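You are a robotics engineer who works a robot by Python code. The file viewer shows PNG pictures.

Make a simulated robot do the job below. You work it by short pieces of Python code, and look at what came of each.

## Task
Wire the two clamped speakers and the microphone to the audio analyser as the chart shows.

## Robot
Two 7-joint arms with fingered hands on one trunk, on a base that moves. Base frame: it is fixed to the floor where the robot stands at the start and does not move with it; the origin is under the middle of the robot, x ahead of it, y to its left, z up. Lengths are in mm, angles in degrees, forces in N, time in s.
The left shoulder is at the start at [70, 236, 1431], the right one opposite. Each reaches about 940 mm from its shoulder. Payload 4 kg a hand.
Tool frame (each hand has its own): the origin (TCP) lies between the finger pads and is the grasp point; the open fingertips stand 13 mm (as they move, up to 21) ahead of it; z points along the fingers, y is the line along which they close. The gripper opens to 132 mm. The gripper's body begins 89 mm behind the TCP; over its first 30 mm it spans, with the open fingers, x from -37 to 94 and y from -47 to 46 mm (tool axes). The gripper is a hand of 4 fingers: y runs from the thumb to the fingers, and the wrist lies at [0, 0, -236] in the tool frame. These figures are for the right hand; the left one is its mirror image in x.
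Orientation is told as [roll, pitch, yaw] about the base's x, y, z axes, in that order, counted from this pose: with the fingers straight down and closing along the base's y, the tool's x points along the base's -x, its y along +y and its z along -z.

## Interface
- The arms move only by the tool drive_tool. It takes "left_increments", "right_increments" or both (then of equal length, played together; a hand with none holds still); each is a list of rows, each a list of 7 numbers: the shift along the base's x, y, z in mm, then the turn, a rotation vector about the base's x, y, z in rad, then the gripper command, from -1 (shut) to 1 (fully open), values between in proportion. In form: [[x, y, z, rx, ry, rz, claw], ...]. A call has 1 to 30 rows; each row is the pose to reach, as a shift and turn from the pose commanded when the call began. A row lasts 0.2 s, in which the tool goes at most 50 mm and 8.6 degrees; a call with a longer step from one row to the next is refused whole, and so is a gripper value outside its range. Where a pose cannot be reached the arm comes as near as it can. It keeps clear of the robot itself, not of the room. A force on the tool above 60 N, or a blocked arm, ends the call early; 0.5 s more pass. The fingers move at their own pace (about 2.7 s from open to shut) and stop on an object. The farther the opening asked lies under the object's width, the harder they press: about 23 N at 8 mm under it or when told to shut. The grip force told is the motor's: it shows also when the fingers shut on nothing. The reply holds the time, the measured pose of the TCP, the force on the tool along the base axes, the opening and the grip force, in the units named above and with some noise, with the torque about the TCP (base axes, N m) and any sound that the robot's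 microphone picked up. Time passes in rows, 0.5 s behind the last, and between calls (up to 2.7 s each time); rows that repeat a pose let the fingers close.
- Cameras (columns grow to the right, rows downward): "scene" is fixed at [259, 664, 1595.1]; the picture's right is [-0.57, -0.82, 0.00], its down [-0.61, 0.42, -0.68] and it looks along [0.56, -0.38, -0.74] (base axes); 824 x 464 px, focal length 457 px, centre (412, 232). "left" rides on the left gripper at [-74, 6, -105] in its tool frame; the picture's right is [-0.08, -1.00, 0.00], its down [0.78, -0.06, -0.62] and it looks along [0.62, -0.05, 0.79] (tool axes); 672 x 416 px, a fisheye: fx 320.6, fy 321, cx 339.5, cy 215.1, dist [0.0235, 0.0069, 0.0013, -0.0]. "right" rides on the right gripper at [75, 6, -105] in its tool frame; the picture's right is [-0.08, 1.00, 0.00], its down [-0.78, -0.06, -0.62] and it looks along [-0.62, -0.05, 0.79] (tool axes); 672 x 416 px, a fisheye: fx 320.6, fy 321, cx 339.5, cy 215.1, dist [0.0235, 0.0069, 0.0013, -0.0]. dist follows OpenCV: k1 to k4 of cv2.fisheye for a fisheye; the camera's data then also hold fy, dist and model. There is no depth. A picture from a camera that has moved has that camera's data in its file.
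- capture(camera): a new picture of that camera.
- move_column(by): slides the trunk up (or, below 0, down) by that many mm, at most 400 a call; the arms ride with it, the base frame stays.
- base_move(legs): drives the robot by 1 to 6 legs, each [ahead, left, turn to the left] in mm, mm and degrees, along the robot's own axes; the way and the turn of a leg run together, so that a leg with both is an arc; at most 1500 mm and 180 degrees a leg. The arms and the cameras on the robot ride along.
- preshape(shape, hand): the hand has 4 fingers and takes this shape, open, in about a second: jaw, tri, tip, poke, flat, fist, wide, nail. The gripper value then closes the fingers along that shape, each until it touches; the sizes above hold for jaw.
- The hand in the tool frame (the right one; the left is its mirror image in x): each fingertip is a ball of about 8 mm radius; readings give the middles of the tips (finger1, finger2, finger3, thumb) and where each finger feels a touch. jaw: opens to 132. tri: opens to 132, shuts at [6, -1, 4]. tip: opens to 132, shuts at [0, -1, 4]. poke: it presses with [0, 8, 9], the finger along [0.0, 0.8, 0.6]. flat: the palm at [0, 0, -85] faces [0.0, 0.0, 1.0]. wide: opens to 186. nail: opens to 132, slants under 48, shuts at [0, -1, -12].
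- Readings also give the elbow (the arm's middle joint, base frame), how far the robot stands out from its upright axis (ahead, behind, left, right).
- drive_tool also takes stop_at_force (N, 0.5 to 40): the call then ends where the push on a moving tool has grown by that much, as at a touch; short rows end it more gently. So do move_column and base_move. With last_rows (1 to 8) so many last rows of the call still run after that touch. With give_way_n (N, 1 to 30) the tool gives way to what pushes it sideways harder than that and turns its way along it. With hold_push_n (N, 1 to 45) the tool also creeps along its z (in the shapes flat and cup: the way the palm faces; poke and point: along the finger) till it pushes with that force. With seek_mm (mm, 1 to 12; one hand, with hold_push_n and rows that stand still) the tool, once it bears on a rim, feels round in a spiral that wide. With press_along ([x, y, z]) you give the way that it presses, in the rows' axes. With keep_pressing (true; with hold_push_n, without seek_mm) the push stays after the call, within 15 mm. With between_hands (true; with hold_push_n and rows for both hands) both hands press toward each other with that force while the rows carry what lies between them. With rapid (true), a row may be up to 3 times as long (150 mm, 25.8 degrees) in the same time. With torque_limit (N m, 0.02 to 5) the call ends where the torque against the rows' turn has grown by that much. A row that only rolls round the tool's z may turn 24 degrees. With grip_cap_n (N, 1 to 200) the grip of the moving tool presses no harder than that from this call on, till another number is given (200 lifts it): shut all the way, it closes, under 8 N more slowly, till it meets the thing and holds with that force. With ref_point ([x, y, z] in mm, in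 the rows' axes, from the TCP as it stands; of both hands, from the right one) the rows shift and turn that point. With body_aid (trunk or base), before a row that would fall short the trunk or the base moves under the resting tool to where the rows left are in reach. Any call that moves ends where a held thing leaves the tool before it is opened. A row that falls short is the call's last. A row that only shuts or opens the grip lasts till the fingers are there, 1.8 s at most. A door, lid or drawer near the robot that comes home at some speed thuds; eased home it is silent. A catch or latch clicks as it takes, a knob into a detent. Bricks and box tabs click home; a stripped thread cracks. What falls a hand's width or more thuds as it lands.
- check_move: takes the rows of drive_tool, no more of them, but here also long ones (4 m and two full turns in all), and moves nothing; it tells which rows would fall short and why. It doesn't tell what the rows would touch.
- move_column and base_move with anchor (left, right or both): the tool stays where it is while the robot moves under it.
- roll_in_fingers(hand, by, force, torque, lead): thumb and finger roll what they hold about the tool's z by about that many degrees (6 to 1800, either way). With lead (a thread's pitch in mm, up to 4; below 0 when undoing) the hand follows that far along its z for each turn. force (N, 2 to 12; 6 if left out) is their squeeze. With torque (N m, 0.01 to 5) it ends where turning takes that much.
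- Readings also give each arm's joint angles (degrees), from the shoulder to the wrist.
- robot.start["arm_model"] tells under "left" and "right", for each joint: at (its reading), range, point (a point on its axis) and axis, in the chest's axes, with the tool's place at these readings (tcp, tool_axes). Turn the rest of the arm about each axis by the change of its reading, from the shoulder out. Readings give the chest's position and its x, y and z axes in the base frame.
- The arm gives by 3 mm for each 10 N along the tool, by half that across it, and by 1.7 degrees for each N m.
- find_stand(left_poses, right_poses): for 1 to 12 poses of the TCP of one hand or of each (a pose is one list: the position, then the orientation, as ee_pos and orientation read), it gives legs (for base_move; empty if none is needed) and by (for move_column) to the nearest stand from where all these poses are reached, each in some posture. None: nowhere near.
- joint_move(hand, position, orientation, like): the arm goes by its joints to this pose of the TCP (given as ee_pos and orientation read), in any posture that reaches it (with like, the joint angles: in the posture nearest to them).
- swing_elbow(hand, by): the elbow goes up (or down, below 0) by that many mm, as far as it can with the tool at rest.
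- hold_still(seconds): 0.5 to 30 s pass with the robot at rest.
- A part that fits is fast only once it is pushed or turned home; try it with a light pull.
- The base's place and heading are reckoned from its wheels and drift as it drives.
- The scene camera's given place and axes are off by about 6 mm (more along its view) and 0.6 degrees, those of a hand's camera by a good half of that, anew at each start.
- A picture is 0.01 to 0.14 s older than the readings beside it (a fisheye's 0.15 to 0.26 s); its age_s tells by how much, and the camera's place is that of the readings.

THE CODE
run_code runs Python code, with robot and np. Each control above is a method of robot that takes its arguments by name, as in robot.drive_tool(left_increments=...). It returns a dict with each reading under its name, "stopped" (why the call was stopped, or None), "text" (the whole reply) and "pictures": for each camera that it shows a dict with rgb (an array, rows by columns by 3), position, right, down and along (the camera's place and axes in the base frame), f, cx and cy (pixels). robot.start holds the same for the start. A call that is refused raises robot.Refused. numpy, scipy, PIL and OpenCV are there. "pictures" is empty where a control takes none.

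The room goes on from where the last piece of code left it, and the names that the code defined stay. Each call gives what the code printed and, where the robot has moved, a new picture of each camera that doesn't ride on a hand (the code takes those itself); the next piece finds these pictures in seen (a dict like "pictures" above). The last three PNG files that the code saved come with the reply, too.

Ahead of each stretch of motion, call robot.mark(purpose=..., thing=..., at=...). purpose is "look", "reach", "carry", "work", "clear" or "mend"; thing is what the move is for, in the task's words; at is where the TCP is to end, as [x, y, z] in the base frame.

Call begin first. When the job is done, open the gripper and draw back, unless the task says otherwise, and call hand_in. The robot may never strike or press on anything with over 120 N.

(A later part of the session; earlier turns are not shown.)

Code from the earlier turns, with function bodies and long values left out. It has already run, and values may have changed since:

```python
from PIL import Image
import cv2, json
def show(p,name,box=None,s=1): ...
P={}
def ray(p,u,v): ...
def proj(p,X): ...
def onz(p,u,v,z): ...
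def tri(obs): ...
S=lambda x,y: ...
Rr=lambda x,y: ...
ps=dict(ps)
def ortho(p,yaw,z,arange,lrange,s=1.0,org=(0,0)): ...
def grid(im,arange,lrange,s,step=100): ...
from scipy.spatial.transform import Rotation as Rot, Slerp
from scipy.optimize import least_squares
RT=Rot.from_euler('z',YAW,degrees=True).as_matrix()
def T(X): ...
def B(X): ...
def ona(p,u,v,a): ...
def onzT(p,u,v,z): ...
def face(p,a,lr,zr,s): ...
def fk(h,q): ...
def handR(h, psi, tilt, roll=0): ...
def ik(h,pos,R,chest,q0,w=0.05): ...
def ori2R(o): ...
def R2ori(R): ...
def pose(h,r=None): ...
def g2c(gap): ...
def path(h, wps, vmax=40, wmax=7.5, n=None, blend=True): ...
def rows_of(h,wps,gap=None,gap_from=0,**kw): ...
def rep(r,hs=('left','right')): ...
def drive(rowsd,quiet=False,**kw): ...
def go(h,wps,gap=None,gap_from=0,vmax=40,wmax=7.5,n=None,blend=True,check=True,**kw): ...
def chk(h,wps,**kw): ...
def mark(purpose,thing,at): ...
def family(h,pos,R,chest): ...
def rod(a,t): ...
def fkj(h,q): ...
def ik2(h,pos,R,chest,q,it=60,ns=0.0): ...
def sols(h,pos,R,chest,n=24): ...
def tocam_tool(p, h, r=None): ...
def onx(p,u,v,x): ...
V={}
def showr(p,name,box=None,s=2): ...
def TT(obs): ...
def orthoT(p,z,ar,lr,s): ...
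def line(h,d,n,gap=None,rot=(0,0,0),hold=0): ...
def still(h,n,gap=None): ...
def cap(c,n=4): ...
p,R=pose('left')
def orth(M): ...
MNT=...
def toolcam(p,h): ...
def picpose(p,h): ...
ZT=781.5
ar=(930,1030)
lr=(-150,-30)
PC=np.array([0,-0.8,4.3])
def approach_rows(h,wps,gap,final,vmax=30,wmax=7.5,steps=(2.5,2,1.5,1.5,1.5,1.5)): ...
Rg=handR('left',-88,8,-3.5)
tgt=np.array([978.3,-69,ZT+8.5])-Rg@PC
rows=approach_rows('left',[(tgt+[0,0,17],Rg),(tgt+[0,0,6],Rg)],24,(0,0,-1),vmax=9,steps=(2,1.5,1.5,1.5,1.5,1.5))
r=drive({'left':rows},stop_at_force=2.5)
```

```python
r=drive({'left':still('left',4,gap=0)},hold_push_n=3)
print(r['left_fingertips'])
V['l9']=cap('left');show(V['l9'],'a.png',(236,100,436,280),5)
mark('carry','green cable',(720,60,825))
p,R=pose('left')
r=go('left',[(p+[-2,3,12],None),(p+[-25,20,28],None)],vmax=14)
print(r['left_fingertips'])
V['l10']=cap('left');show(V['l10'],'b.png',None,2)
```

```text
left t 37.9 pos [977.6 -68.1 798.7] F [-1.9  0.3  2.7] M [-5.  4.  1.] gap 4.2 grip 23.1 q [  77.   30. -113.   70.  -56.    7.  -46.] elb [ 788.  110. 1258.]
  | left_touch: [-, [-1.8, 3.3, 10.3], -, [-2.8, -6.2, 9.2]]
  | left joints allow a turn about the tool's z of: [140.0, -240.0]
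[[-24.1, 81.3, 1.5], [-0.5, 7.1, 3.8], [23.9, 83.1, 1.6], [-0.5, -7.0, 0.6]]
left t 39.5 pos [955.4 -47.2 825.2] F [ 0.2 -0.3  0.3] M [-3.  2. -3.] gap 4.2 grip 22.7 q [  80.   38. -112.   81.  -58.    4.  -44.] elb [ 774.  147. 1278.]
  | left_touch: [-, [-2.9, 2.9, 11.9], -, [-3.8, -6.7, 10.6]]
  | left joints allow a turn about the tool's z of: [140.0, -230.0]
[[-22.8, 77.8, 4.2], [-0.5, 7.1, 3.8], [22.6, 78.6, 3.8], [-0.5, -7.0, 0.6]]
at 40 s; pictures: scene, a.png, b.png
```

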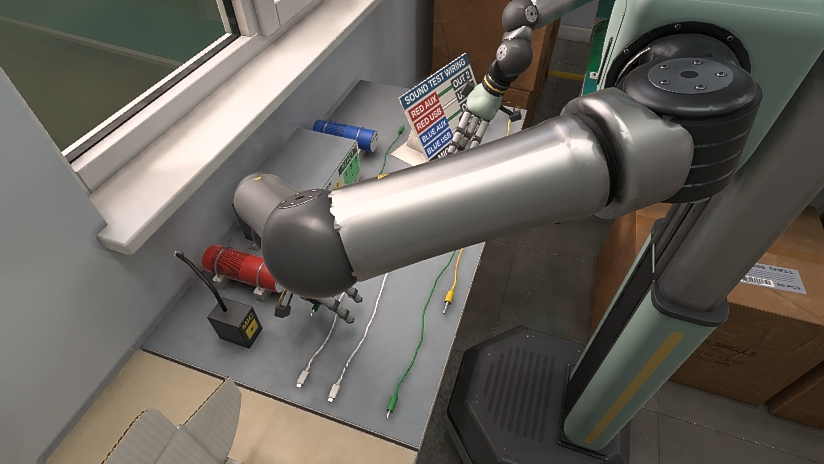

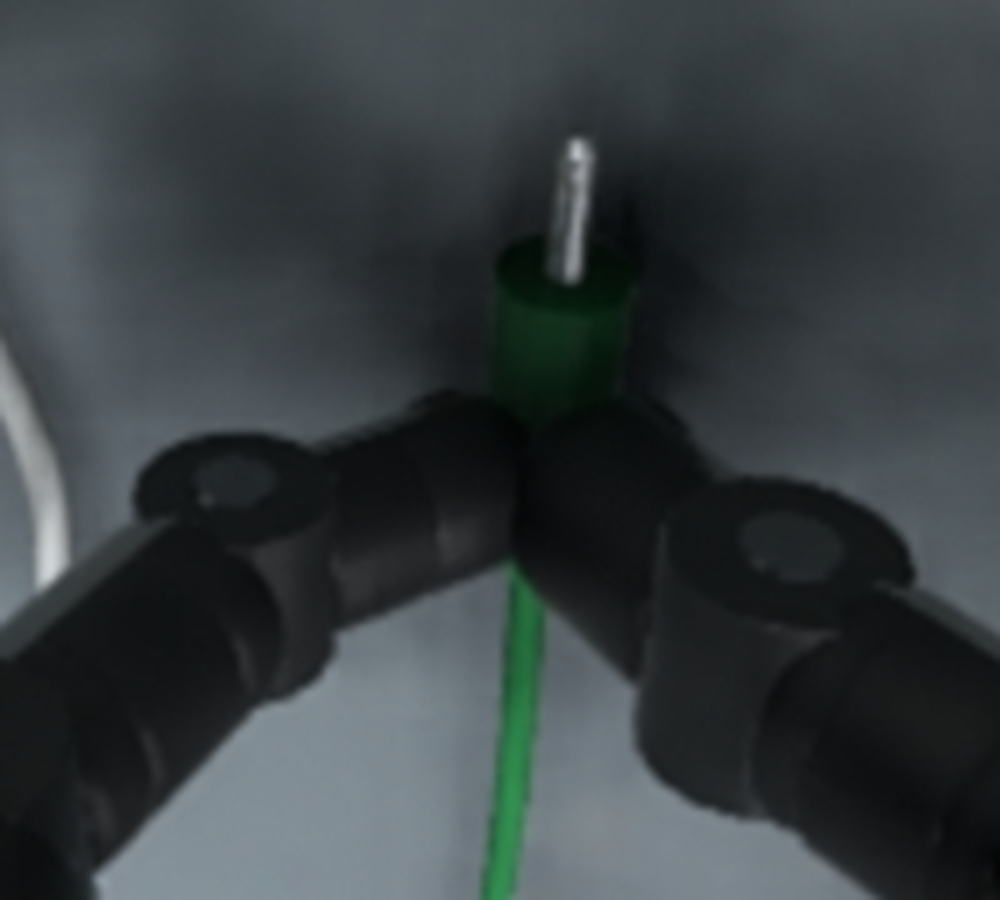

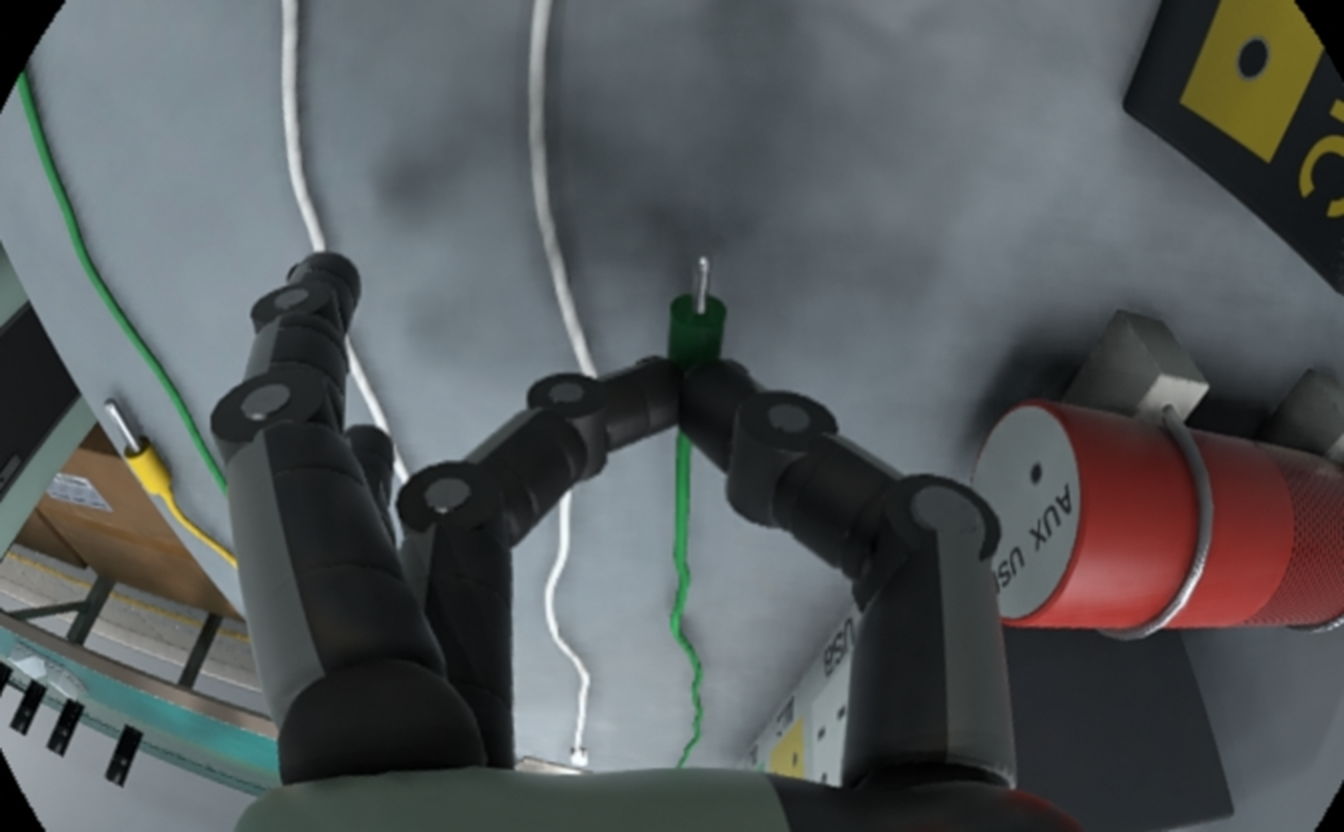

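```python
w=[((840,-10,828),None),((735,85,825),None)]
chk('left',w,vmax=24)
mark('carry','green cable',(735,85,825))
r=go('left',w,vmax=24)
V['l11']=cap('left');show(V['l11'],'a.png',None,2)
V['r3']=cap('right');show(V['r3'],'b.png',None,2)
```

```text
14 every row is in reach
left fingertips at the last pose, as now bent (base frame): [[466.0, 471.0, 823.0], [537.0, 497.0, 822.0], [494.0, 435.0, 830.0], [547.0, 506.0, 824.0]]
left t 43.1 pos [732.5  84.6 826.2] F [ 0.9 -0.5 -0.8] M [ 3.  0. -4.] gap 4.1 grip 22.2 q [  75.   77. -116.  116.  -51.  -12.  -54.] elb [ 588.  290. 1302.]
  | left_touch: [-, [-4.7, 3.0, 12.6], -, [-5.0, -6.7, 11.2]]
  | left joints allow a turn about the tool's z of: [120.0, -220.0]
at 43 s; pictures: scene, a.png, b.png
```

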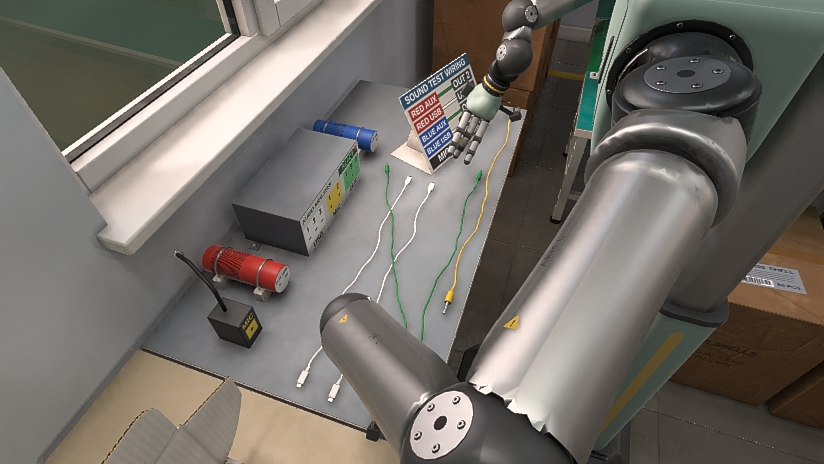

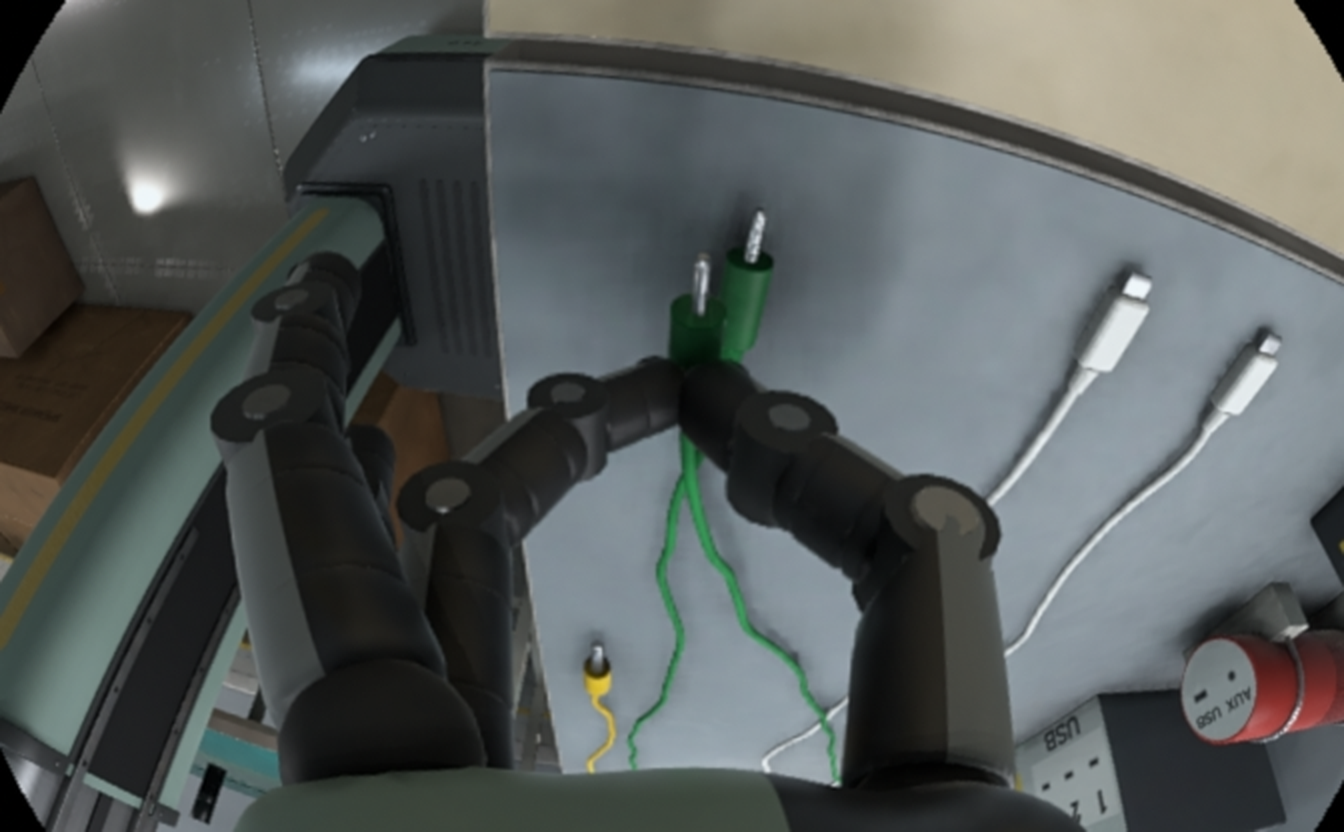

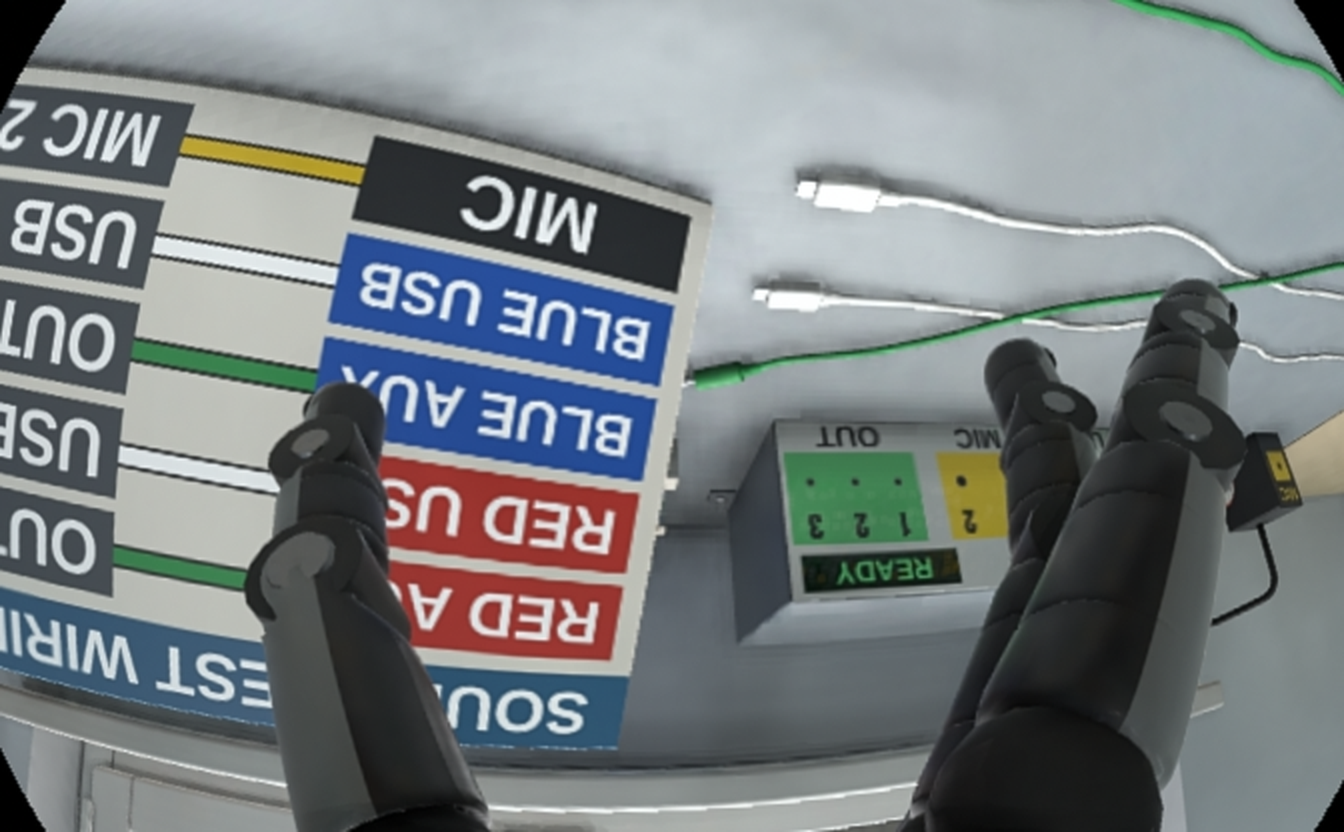

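```python
print(onzT(V['r3'],*Rr(692,381),ZT+5.5),onzT(V['r3'],*Rr(745,372),ZT+5.5))
Rg=handR('left',-88,8,-3.5)
w=[((700,140,825),Rg),((790,95,820),Rg),((800,85,804),Rg)]
mark('carry','green cable',(800,85,798))
rows=rows_of('left',w,vmax=22)
last=np.array(rows[-1])
r=drive({'left':rows})
r=drive({'left':line('left',(0,0,-9),4)},stop_at_force=2)
V['r4']=cap('right');show(V['r4'],'b.png',None,2)
V['l12']=cap('left');show(V['l12'],'a.png',None,2)
```

```text
[ 993.6 -529.2  787. ] [ 982.7 -501.1  787. ]
left t 45.6 pos [801.5  84.7 803.9] F [ 0.4 -0.2 -0.9] M [-1.  1. -1.] gap 4.1 grip 23.1 q [  77.   67. -118.  104.  -50.   -6.  -54.] elb [ 642.  267. 1287.]
  | left_touch: [-, [-4.1, 2.7, 11.8], -, [-5.4, -6.9, 10.9]]
  | left joints allow a turn about the tool's z of: [120.0, -230.0]
STOPPED stopped in row 4 (left hand): the force on the tool changed by as much as was asked; the commanded pose now lies on the row's line, as far along as the tool got
left t 46.8 pos [801.   84.1 800.4] F [-0.1 -0.4  1.4] M [0. 2. 0.] gap 3.9 grip 23.3 q [  77.   67. -118.  104.  -50.   -6.  -54.] elb [ 643.  265. 1289.]
  | left_touch: [-, [-4.3, 2.6, 11.6], -, [-4.5, -6.9, 10.4]]
  | left joints allow a turn about the tool's z of: [120.0, -230.0]
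  | stopped in row 4 (left hand): the force on the tool changed by as much as was asked; the commanded pose now lies on the row's line, as far along as the tool got
at 47 s; pictures: scene, b.png, a.png
```

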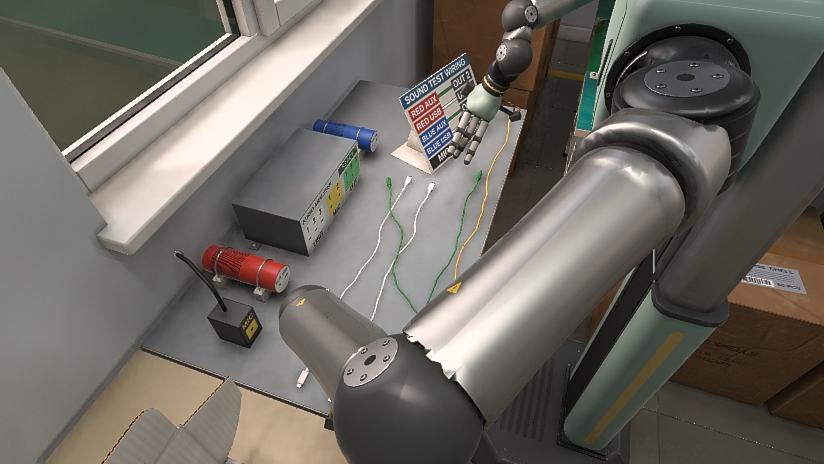

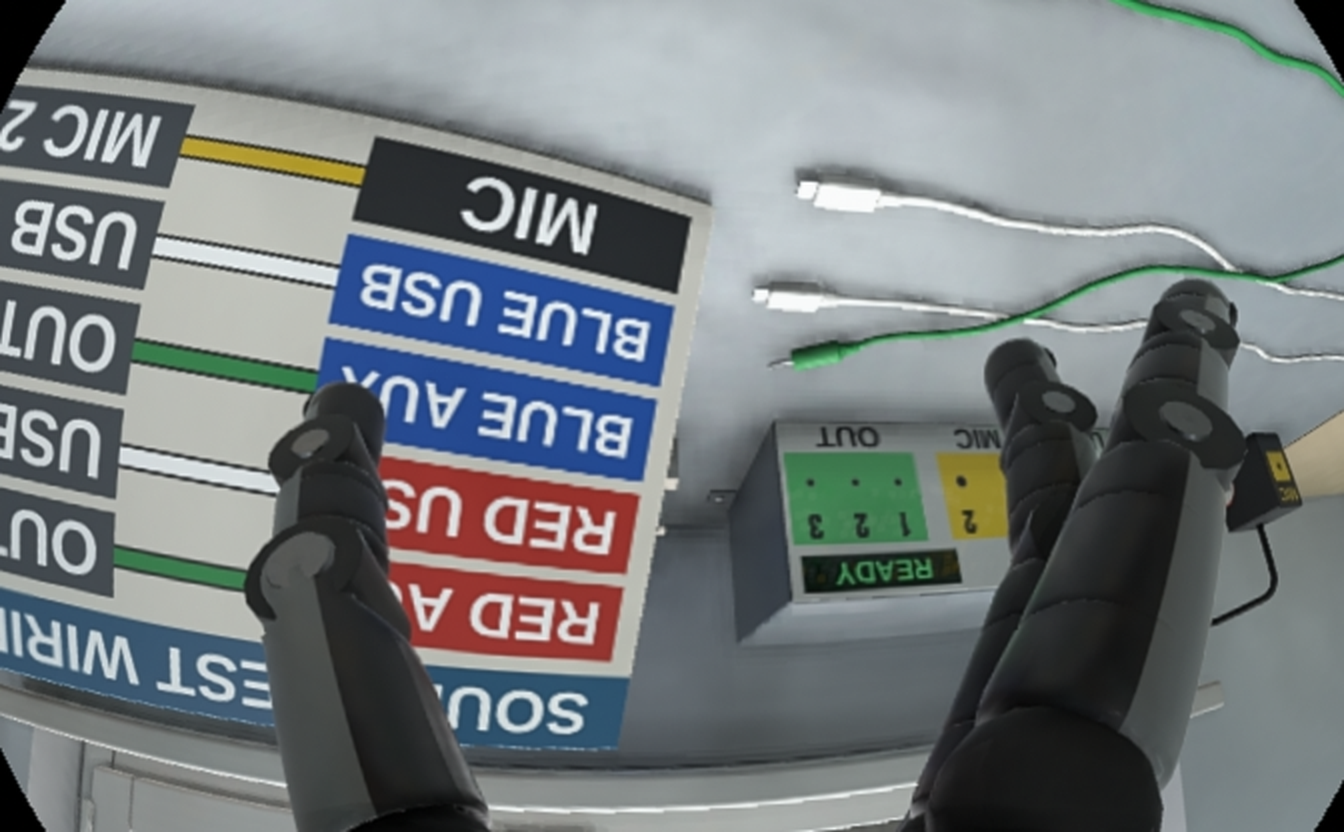

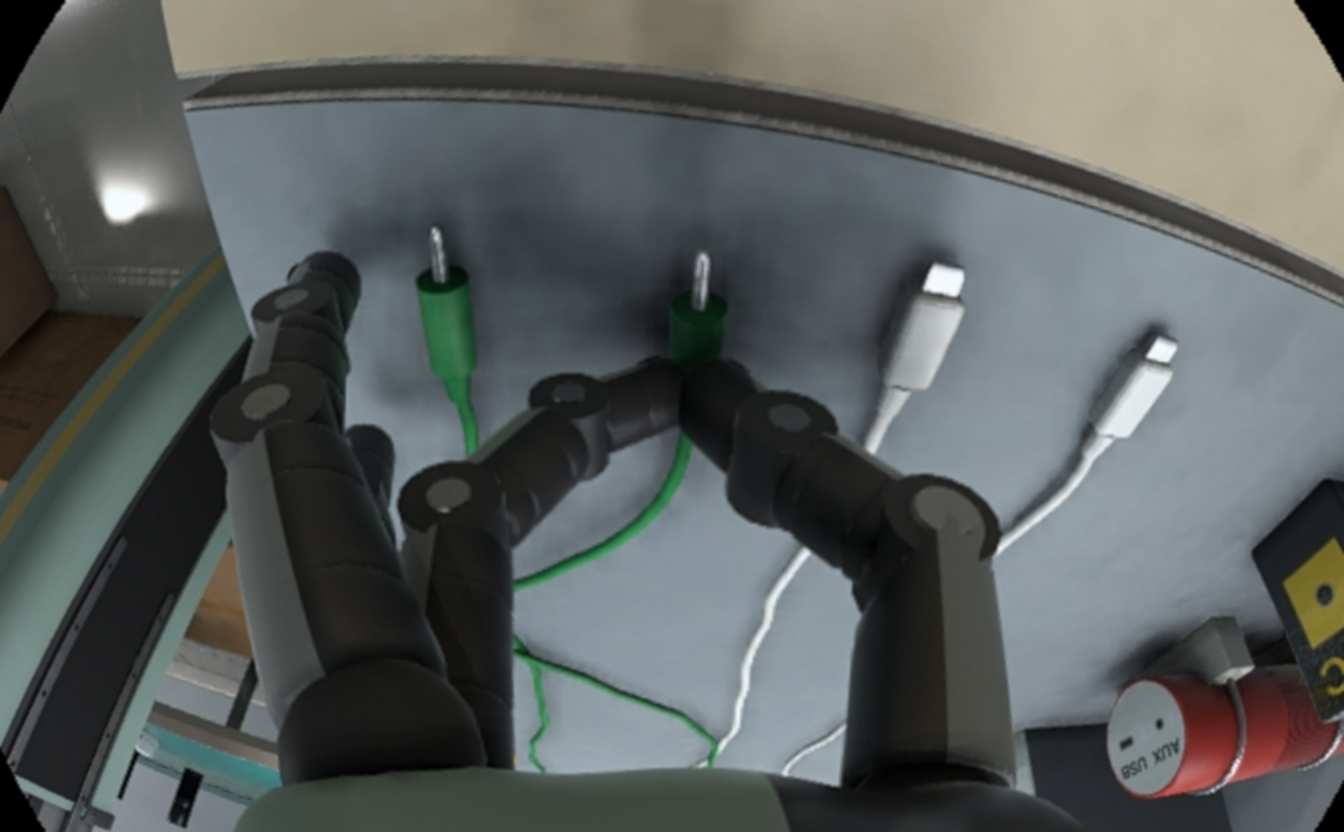

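```python
sh=onzT(V['r4'],*Rr(793,360),ZT+5.5);re=onzT(V['r4'],*Rr(842,351),ZT+5.5);tp=onzT(V['r4'],*Rr(768,365),ZT+5.5)
print(tp,sh,re);d=sh-re;psi=np.degrees(np.arctan2(d[1],d[0]));print(psi)
NP=np.array([0,-1.5,12.5])   # point of the tool that lies on a held plug's axis
def hv(psi): return np.array([np.cos(np.radians(psi)),np.sin(np.radians(psi)),0])
Rp=handR('left',psi,25)
gp=sh-17*hv(psi)
hover=gp-Rp@NP+[0,0,36]-12*hv(psi)
mark('clear','green cable',(801,84,830))
r=drive({'left':still('left',2,gap=24)},quiet=True)
p,R=pose('left')
w=[(p+[0,-5,35],None),((890,-200,870),handR('left',-80,15)),(hover+[0,0,10]-20*hv(psi),Rp),(hover,Rp)]
chk('left',w,vmax=42)
mark('reach','green plug for OUT 2',gp-Rp@NP)
r=go('left',w,vmax=42)
V['l13']=cap('left');show(V['l13'],'a.png',None,2)
ar=(900,1020);lr=(-520,-400)
Image.fromarray(grid(orthoT(V['l13'],ZT+5.5,ar,lr,8),ar,lr,8,10)).save('b.png')
```

```text
[ 974.6 -490.   787. ] [ 968.8 -477.4  787. ] [ 958.2 -452.9  787. ]
-66.6012261505904
17 every row is in reach
left fingertips at the last pose, as now bent (base frame): [[961.0, 130.0, 835.0], [1026.0, 186.0, 830.0], [996.0, 108.0, 855.0], [1047.0, 222.0, 831.0]]
left t 52.6 pos [ 955.  -448.   835.2] F [ 0.5 -0.1  0. ] M [-2. -1.  1.] gap 23.0 grip 0.0 q [  69.    0. -101.   68.  -46.  -14.   -6.] elb [ 807.  -70. 1209.]
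  | left joints allow a turn about the tool's z of: [200.0, -220.0]
at 53 s; pictures: scene, a.png, b.png
```

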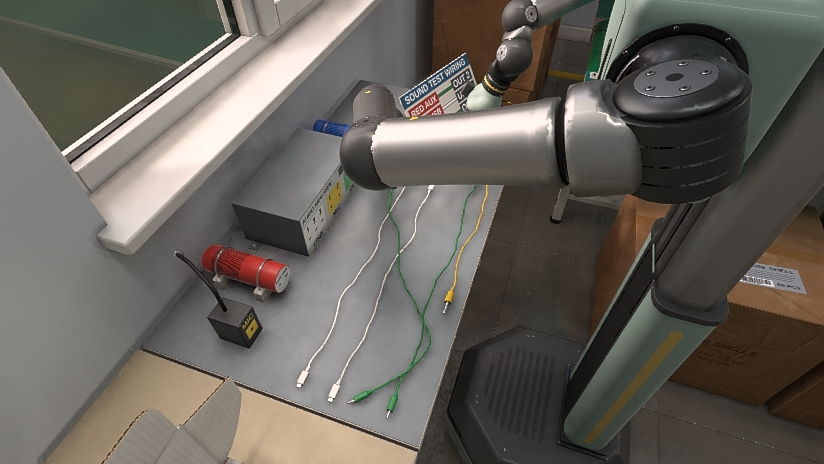

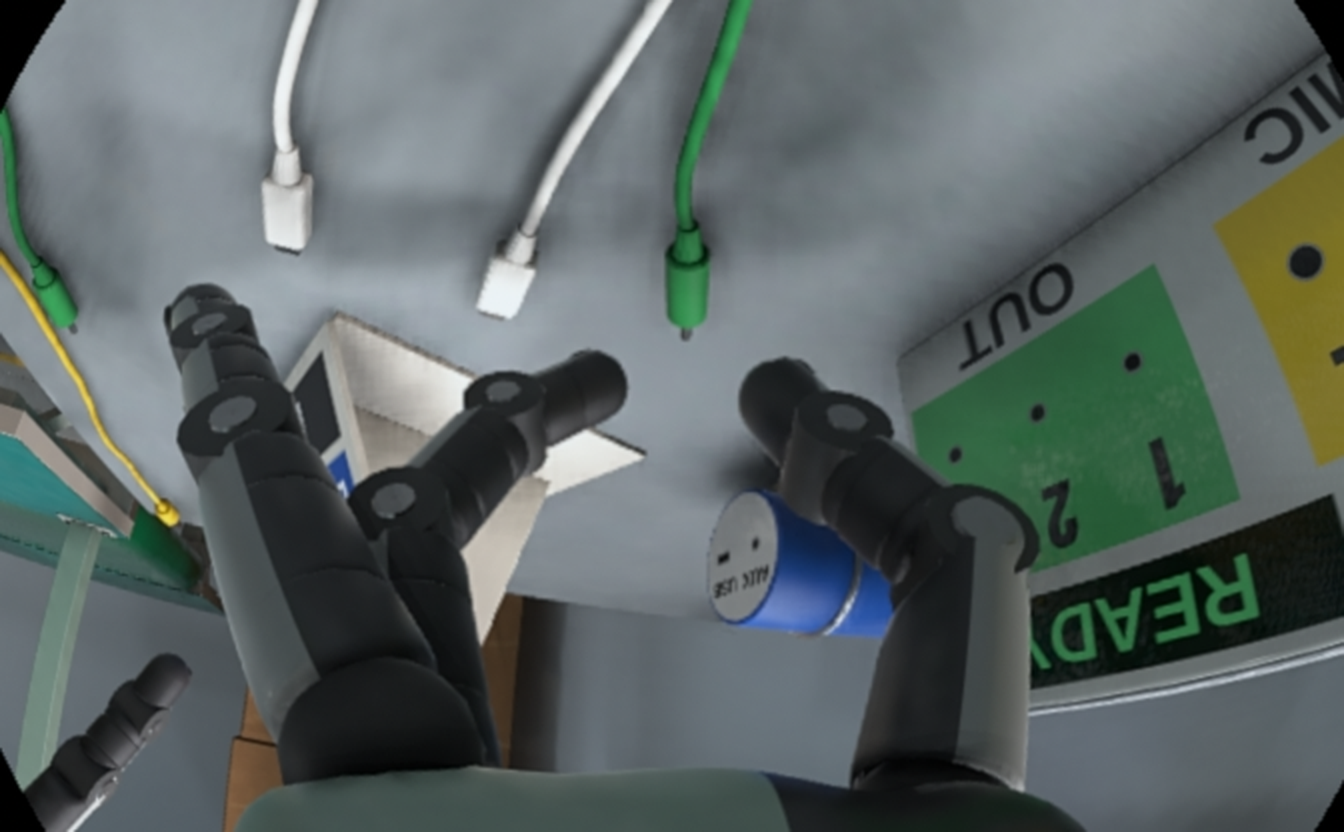

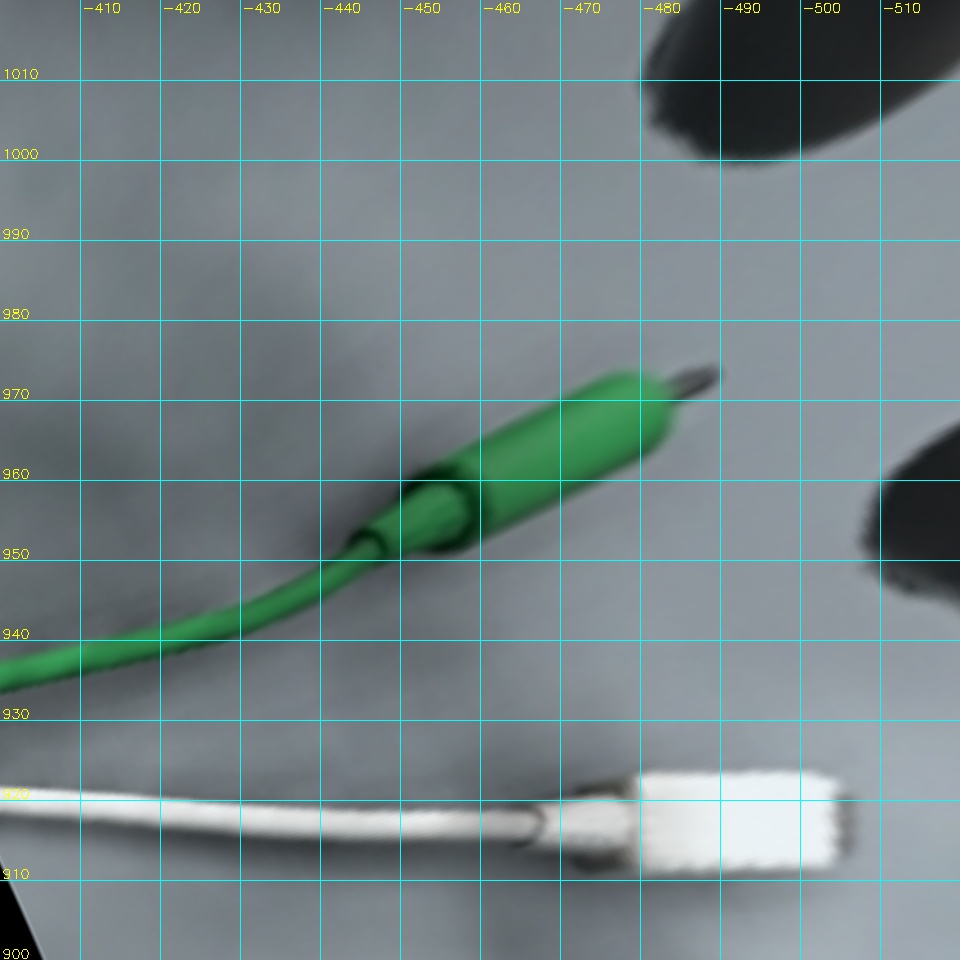

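```python
def blob(p,u,v,rad=5,it=3):
    g=p['rgb'].astype(float).max(2)
    for _ in range(it):
        x0,y0=int(round(u)),int(round(v));R_=rad+2
        ys,xs=np.mgrid[y0-R_:y0+R_+1,x0-R_:x0+R_+1]
        w=g[ys,xs];dd=np.hypot(xs-u,ys-v)
        bg=np.median(w[(dd>rad-0.5)&(dd<=rad+1.5)]);mn=w[dd<=rad].min()
        m=np.clip((bg-w)/(bg-mn)-0.3,0,0.5)*(dd<=rad)
        u,v=(m*xs).sum()/m.sum(),(m*ys).sum()/m.sum()
    return u,v
OBS=[]  # (view, name, u, v, sigma)
def add(view,name,x,y,rad=5,raw=False,sig=0.4):
    u,v=(x,y) if raw else Rr(x,y)
    if rad: u,v=blob(V[view],u,v,rad)
    OBS[:]=[o for o in OBS if not(o[0]==view and o[1]==name)]
    OBS.append((view,name,u,v,sig));return u,v
for a in [('l1','redaux',948,119,3),('l2','redaux',1027,198,5),('l4','redaux',899,62,0),('l6','redaux',1221,260,12),('l7','redaux',1116,363,10),('l10','redaux',1036,471,7),('l11','redaux',1232,677,4),('l12','redaux',1159,723,4),
          ('l1','redusb',927,162,0),('l2','redusb',996,253,0),('l3','redusb',836,170,0),('l4','redusb',843,256,0),('l6','redusb',1137,393,0),('l7','redusb',1055,455,0),('l11','redusb',1200,697,5),('l12','redusb',1126,743,5),
          ('l10','mic',1253,59,0),('l12','mic',1324,594,0),('r1','mic',1246,383,3),('r2','mic',1278,465,3),
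          ('l13','out3',955,455,6),('l13','out2',1037,412,7),('l13','out1',1132,362,7),('l13','mic2',1305,262,11),('l13','blueaux',756,544,4),('l13','blueusb',723,557,5),
          ('r1','out3',794,359,4),('r2','out3',810,482,4),('r1','out2',835,361,4),('r2','out2',855,482,4),('r1','out1',875,364,4),('r2','out1',898,482,4),('r1','mic2',935,367,5),('r2','mic2',962,481,5),
          ('l1','anaBL',848,264,0),('l2','anaBL',883,356,0),('l4','anaBL',734,467,0),
          ('l1','foot',644,590,0),('l2','foot',642,670,0),('l13','foot',647,454,0),
          ('l1','anaTLb',1122,446,0),('l2','anaTLb',1189,575,0),('l3','anaTLb',1308,769,0),
          ('l1','bolt',1028,302,0),('l2','bolt',1084,391,0),('l3','bolt',1142,432,0),
          ('l13','anaBR',899,359,0),('r1','anaBR',762,310,0),('r2','anaBR',776,421,0),
          ('l1','clampTL',1041,95,0),('l2','clampTL',1137,167,0),('l7','clampTL',1310,268,0),('l10','clampTL',1208,386,0)]:
    add(*a,sig=0.4 if a[4] else 0.9)
HAND=lambda view:'left' if view[0]=='l' else 'right'
# fingertip ball centres seen in the picture (pixel/2 coords) with their tool-frame readings
TIPS={'left':[((603,383),(0.0,18.6,5.2)),((775,398),(0,-20.6,3.1))],'right':[((1018,372),(0,74,5.3)),((346,421),(0,-76,4.0))]}
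PT={'redaux':[1044,-62,822],'redusb':[1044,-88,822],'mic':[1043,43,819],'out3':[1044,-452,826],'out2':[1044,-422,826],'out1':[1044,-392,826],'mic2':[1044,-342,826],'blueaux':[1044,-560,822],'blueusb':[1044,-586,822],
    'anaBL':[1044,-175,782],'foot':[1001,-578,783],'anaTLb':[1205,-173,899],'bolt':[1178,-163,783],'anaBR':[1045,-470,782],'clampTL':[1089,-33,814],'usb1':[1044,-196,826],'usb2':[1044,-226,826],'usb3':[1044,-256,826],'mic1':[1044,-300,826]}
PT={k:np.array(v,float) for k,v in PT.items()}
CAL={'left':np.zeros(6),'right':np.zeros(6)}
def mount(h,c=None):
    c=CAL[h] if c is None else c
    return MNT[h][0]+c[:3], MNT[h][1]@Rot.from_rotvec(c[3:]/1000).as_matrix().T
def camT(p,h,c=None,dv=None,tp=None):
    # calibrated camera in TABLE frame
    o,R=tp or picpose(p,h)
    if dv is not None: o=o+dv[:3];R=Rot.from_rotvec(dv[3:]/1000).as_matrix()@R
    m,C=mount(h,c);q=dict(p);q['position']=o+R@m;q['right'],q['down'],q['along']=C@R.T;return q
def camTool(p,h,c=None):
    m,C=mount(h,c);q=dict(p);q['position']=m;q['right'],q['down'],q['along']=C;return q
DV={}
def bundle(verbose=True):
    views=sorted({o[0] for o in OBS});names=sorted({o[1] for o in OBS});TP={v:picpose(V[v],HAND(v)) for v in views}
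    byv={v:[o for o in OBS if o[0]==v] for v in views}
    x0=np.r_[CAL['left'],CAL['right'],np.concatenate([PT[n] for n in names]),np.concatenate([DV.get(v,np.zeros(6)) for v in views])]
    ni={n:i for i,n in enumerate(names)};P0=np.array([PT[n] for n in names])
    def un(x): return {'left':x[:6],'right':x[6:12]},x[12:12+3*len(names)].reshape(-1,3),x[12+3*len(names):].reshape(-1,6)
    def f(x):
        c,X,D=un(x);res=[]
        for i,v in enumerate(views):
            h=HAND(v);q=camT(V[v],h,c[h],D[i],TP[v]);o=byv[v]
            res.append(((proj(q,X[[ni[a[1]] for a in o]])-np.array([a[2:4] for a in o]))/np.array([[a[4]] for a in o])).ravel())
        for h in c:
            q=camTool(V['l1'],h,c[h])
            for uv,X_ in TIPS[h]: res.append((proj(q,X_)-Rr(*uv))/2.0)
            res+= [c[h][:3]/2.5,c[h][3:]/5]
        res+=[(D[:,:3]/0.6).ravel(),(D[:,3:]/2.0).ravel(),((X-P0)/30).ravel()]
        A=[X[ni[n]] for n in ('usb1','usb2','usb3','mic1','mic2','out1','out2','out3') if n in ni]
        A=np.array(A);res.append((A[:,2]-A[:,2].mean())/0.4)
        res.append((A[:,0]-np.polyval(np.polyfit(A[:,1],A[:,0],1),A[:,1]))/0.3)
        for a,b in (('redaux','redusb'),('blueaux','blueusb')): res.append((X[ni[a]]-X[ni[b]])[[0,2]]/0.3)
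        res.append((X[ni['redaux']]-X[ni['blueaux']])[[2]]/1.5)
        return np.concatenate(res)
    s=least_squares(f,x0,loss='soft_l1',f_scale=2);c,X,D=un(s.x)
    for h in c: CAL[h]=c[h].copy()
    for n in names: PT[n]=X[ni[n]].copy()
    for i,v in enumerate(views): DV[v]=D[i].copy()
    if verbose:
        print('cost',s.cost,CAL)
        for n in names: print(n,PT[n],[round(float(np.linalg.norm(proj(camT(V[o[0]],HAND(o[0]),dv=DV[o[0]]),PT[n])-o[2:4])),1) for o in OBS if o[1]==n])
bundle()
print({v:np.round(d,1) for v,d in DV.items()})
def hit(q,u,v,ax,val):
    o,d=ray(q,u,v);return o+d*(val-o[ax])/d[ax]
q=camT(V['l13'],'left')
print(hit(q,*Rr(686,338),2,ZT+5.5),hit(q,*Rr(688,261),2,ZT+5.5))
```

```text
cost 21.87446033814645 {'left': array([-1.8,  0.9, -2.9,  4.6, -3.1,  2.1]), 'right': array([-0.8, -0.2,  1.8, -0.4,  4.3,  0.9])}
anaBL [1045.5 -173.3  781.3] [0.7, 0.4, 0.5]
anaBR [1045.5 -468.9  781. ] [0.3, 0.4, 0.3]
anaTLb [1217.2 -175.9  895.1] [1.0, 0.8, 0.5]
blueaux [1046.5 -563.5  820.3] [0.0]
blueusb [1046.5 -590.   820.3] [0.0]
bolt [1183.9 -162.6  778.7] [0.1, 0.6, 0.4]
clampTL [1096.3  -30.9  806.7] [0.4, 0.4, 0.2, 0.3]
foot [1001.7 -580.5  782.1] [0.3, 0.4, 0.0]
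mic [1045.9   48.   815.6] [0.2, 0.7, 0.2, 0.0]
mic2 [1044.6 -343.   824.1] [0.1, 0.2, 0.2]
out1 [1044.2 -391.3  824.2] [0.0, 0.1, 0.1]
out2 [1044.  -421.3  824.2] [0.0, 0.1, 0.1]
out3 [1043.8 -451.4  824.2] [0.0, 0.0, 0.1]
redaux [1045.7  -59.7  820.2] [0.3, 0.1, 0.1, 0.1, 0.1, 0.2, 0.0, 0.0]
redusb [1045.6  -85.7  820.3] [0.6, 0.3, 0.6, 0.4, 0.5, 0.5, 0.1, 0.1]
{'l1': array([ 0.3,  0.5,  0.1,  1. , -1. ,  1.3]), 'l10': array([-0.3, -1.2,  0.6, -0.2, -0.7, -0.8]), 'l11': array([-0.1, -0.1,  0. , -0.1, -0.1, -0.5]), 'l12': array([ 0.1,  0. ,  0.4, -0.3, -1.1, -0.1]), 'l13': array([ 0.1, -0.1,  0. , -0.6, -0.1,  0.2]), 'l2': array([-0.4,  0.6, -0.6,  0.7,  1.8,  0.7]), 'l3': array([ 0.4, -0.5,  0.1,  0.4, -0. , -1.5]), 'l4': array([ 0.9,  0. ,  0.2, -0.2,  0. , -0.1]), 'l6': array([ 0.1,  1.3, -0.3, -0.3,  0.3,  0.6]), 'l7': array([-1.1, -0.5, -0.3, -0. ,  0.3, -0.1]), 'r1': array([-0. ,  0.1, -0. , -0.4,  0.2,  0.4]), 'r2': array([-0. , -0.1, -0.1,  0.3,  0.4, -0.4])}
[ 972.6 -487.4  787. ] [ 956.9 -456.1  787. ]
at 53 s; pictures: none, as the robot has not moved
```

```python
ZT=781.0
def warp(q,org,ex,ey,xr,yr,s,step=10,gam=1.0):
    # picture of the plane org + x*ex + y*ey ; x to the right, y upward
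    xs=np.arange(xr[0],xr[1],1/s);ys=np.arange(yr[1],yr[0],-1/s)
    X_,Y_=np.meshgrid(xs,ys);X=np.array(org,float)+X_[...,None]*np.array(ex,float)+Y_[...,None]*np.array(ey,float)
    uv=proj(q,X).astype(np.float32);im=cv2.remap(q['rgb'],uv[...,0],uv[...,1],cv2.INTER_CUBIC)
    if gam!=1: im=(255*(im/255.)**gam).astype(np.uint8)
    ov=im.copy()
    for x in range(int(np.ceil(xr[0]/step))*step,int(xr[1]),step):
        c=int(round((x-xr[0])*s));cv2.line(ov,(c,0),(c,im.shape[0]),(255,0,0) if x==0 else (0,255,255),1);cv2.putText(im,str(x),(c+2,12),0,0.45,(255,255,0),1)
    for y in range(int(np.ceil(yr[0]/step))*step,int(yr[1]),step):
        c=int(round((yr[1]-y)*s));cv2.line(ov,(0,c),(im.shape[1],c),(255,0,0) if y==0 else (0,255,255),1);cv2.putText(im,str(y),(2,c-2),0,0.45,(255,255,0),1)
    return cv2.addWeighted(im,0.55,ov,0.45,0)
def plugview(q,sh,psi,z,name='b.png',xr=(-25,25),yr=(-45,35),s=12,gam=1.0):
    f=hv(psi);Image.fromarray(warp(q,[sh[0],sh[1],z],[f[1],-f[0],0],f,xr,yr,s,5,gam)).save(name)
q=camT(V['l13'],'left',dv=DV['l13'])
plugview(q,(967,-476),-63.7,ZT+5.5)
```

```text
at 53 s; pictures: b.png
```

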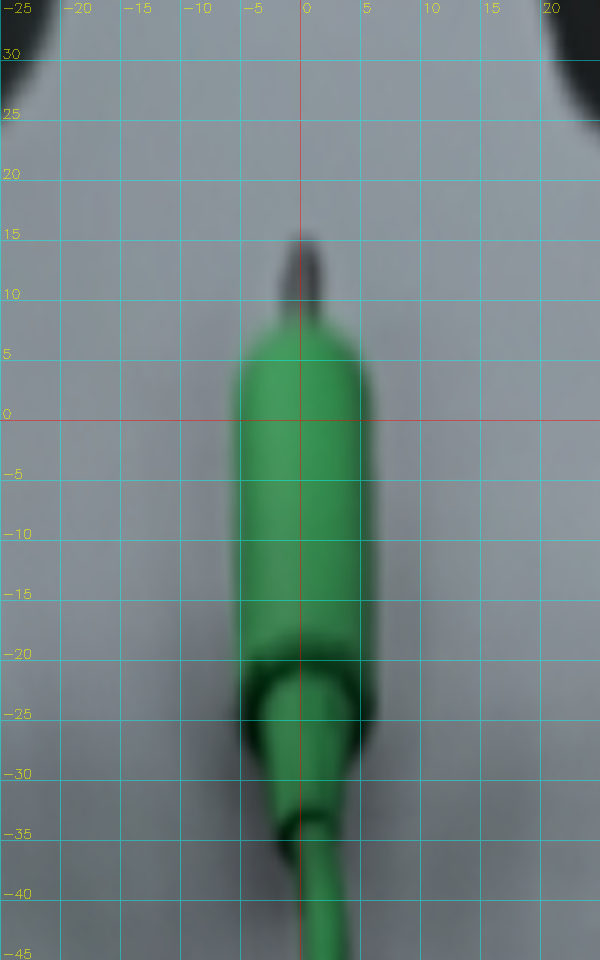

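```python
DOWN=[0,0,-1]
def descend(h,sh,psi,tilt,back,zax,gap=24,roll=0,thing=''):
    R=handR(h,psi,tilt,roll);gp=np.array([sh[0],sh[1],zax])-back*hv(psi);tgt=gp-R@NP
    # height at which the nails meet the table
    low=min((R@np.array(c))[2] for c in [(6,-23,14.5),(-6,-23,14.5)]);tgt[2]=ZT-low
    mark('reach',thing,tgt)
    rows=approach_rows(h,[(tgt+[0,0,14],R),(tgt+[0,0,5],R)],gap,(0,0,-1),vmax=12,steps=(2,1.5,1.5,1.5,1.5,1.5))
    print('expected z',tgt)
    return drive({h:rows},stop_at_force=2.5)
def pinch(h,push=4,**kw):
    r=drive({h:still(h,4,gap=0)},hold_push_n=push,press_along=DOWN,**kw);print(r[h+'_fingertips']);return r
psi=-63.7;sh=np.array([967,-476])+0.7*hv(psi)[:2]+0.3*hv(psi-90)[:2]
r=descend('left',sh,psi,25,16,ZT+5.5,thing='green plug for OUT 2')
V['l14']=cap('left');show(V['l14'],'a.png',(236,130,436,310),5)
r=pinch('left')
V['l15']=cap('left');show(V['l15'],'b.png',(236,130,436,310),5)
```

```text
expected z [ 956.3 -458.3  796.7]
STOPPED stopped in row 12 (left hand): the force on the tool changed by as much as was asked; the commanded pose now lies on the row's line, as far along as the tool got
left t 55.8 pos [ 955.6 -459.2  795.8] F [-0.1  0.4  0.4] M [ 3. -6.  5.] gap 23.4 grip 0.0 q [  65.   -4. -102.   60.  -42.  -15.   -7.] elb [ 796.  -96. 1189.]
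  | left_touch: [-, -, -, [-5.5, -24.4, 15.2]]
  | left joints allow a turn about the tool's z of: [200.0, -190.0]
  | stopped in row 12 (left hand): the force on the tool changed by as much as was asked; the commanded pose now lies on the row's line, as far along as the tool got
left t 58.3 pos [ 955.1 -459.4  799. ] F [-0.7 -1.3  4.3] M [-10.  26.   1.] gap 2.8 grip 22.5 q [  65.   -4. -102.   61.  -43.  -15.   -7.] elb [ 795.  -93. 1188.]
  | left_touch: [[-26.7, 97.1, 0.3], [-4.0, 4.2, 12.5], -, [-4.6, -6.0, 10.3]]
  | left joints allow a turn about the tool's z of: [200.0, -190.0]
[[-23.3, 93.7, -5.0], [0.0, 6.2, 4.5], [23.0, 89.7, -1.8], [0.2, -6.8, 0.6]]
at 58 s; pictures: scene, a.png, b.png
```

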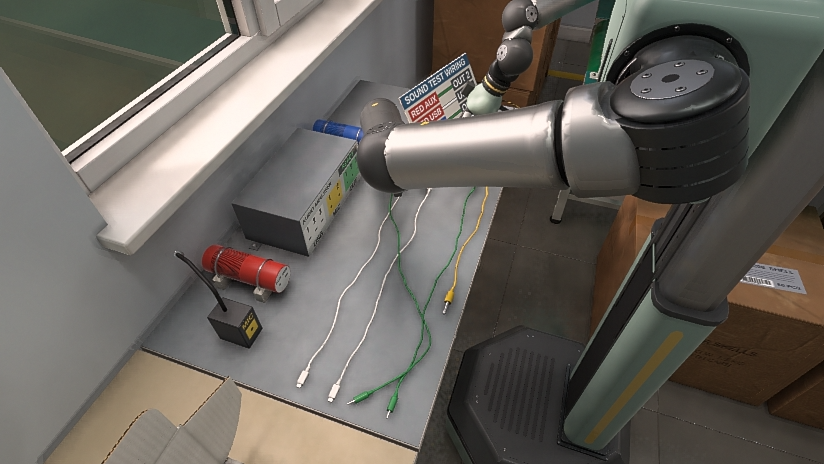

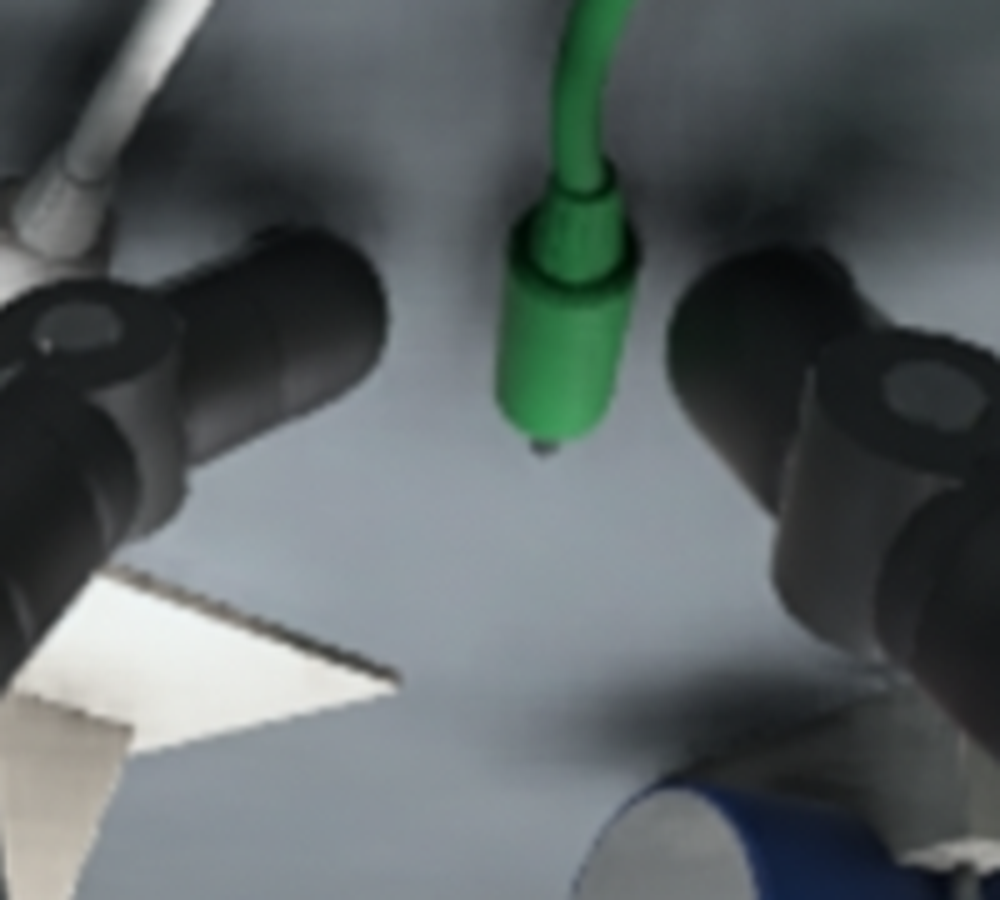

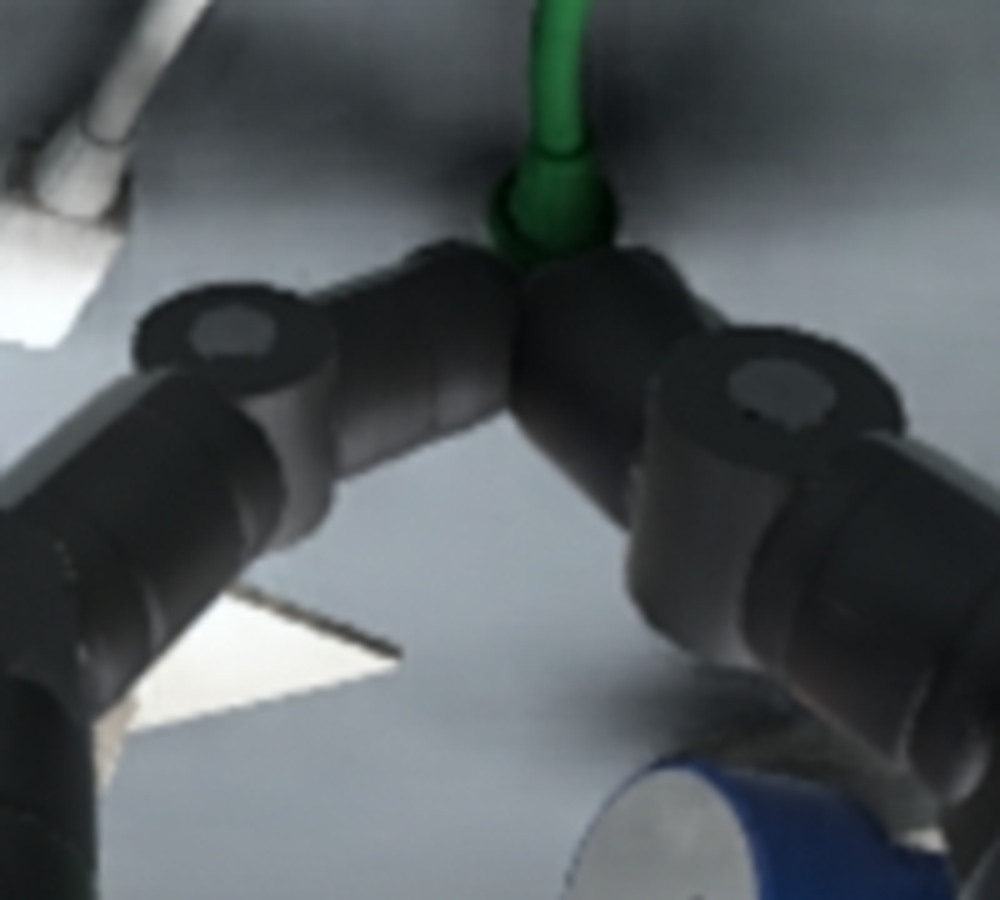

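```python
q14=camT(V['l14'],'left');q15=camT(V['l15'],'left')
f=hv(psi)
A=warp(q14,[sh[0],sh[1],ZT+5.5],[f[1],-f[0],0],f,(-20,20),(-50,25),12,5,0.7)
Bm=warp(q15,[sh[0],sh[1],ZT+5.5],[f[1],-f[0],0],f,(-20,20),(-50,25),12,5,0.6)
Image.fromarray(np.hstack([A,Bm])).save('b.png')
print(picpose(V['l14'],'left')[0],picpose(V['l15'],'left')[0])
p,R=pose('left')
mark('carry','green plug for OUT 2',(1000,-421,835))
r=go('left',[(p+[0,0,12],None),(p+[0,8,30],handR('left',-50,25))],vmax=12)
print(r['left_fingertips'])
V['l16']=cap('left');show(V['l16'],'a.png',(236,130,436,310),5)
V['r5']=cap('right');show(V['r5'],'c.png',(330,130,530,310),5)
```

```text
[ 954.8 -456.8  796.8] [ 953.6 -458.7  798. ]
STOPPED stopped in row 6 (left hand): the held thing left the tool; the commanded pose is now the measured one
left t 59.8 pos [ 955.4 -455.5  820.4] F [-0.2  0.1 -0.3] M [-1. -1.  1.] gap 0.0 grip 11.2 q [ 66.  -2. -99.  67. -46. -22.   1.] elb [ 799.  -83. 1192.]
  | left joints allow a turn about the tool's z of: [210.0, -190.0]
  | stopped in row 6 (left hand): the held thing left the tool; the commanded pose is now the measured one
[[-22.9, 100.8, -11.0], [0.0, 5.6, 5.7], [22.5, 98.6, -8.9], [0.0, -6.9, 3.4]]
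at 60 s; pictures: scene, b.png, a.png, c.png
```

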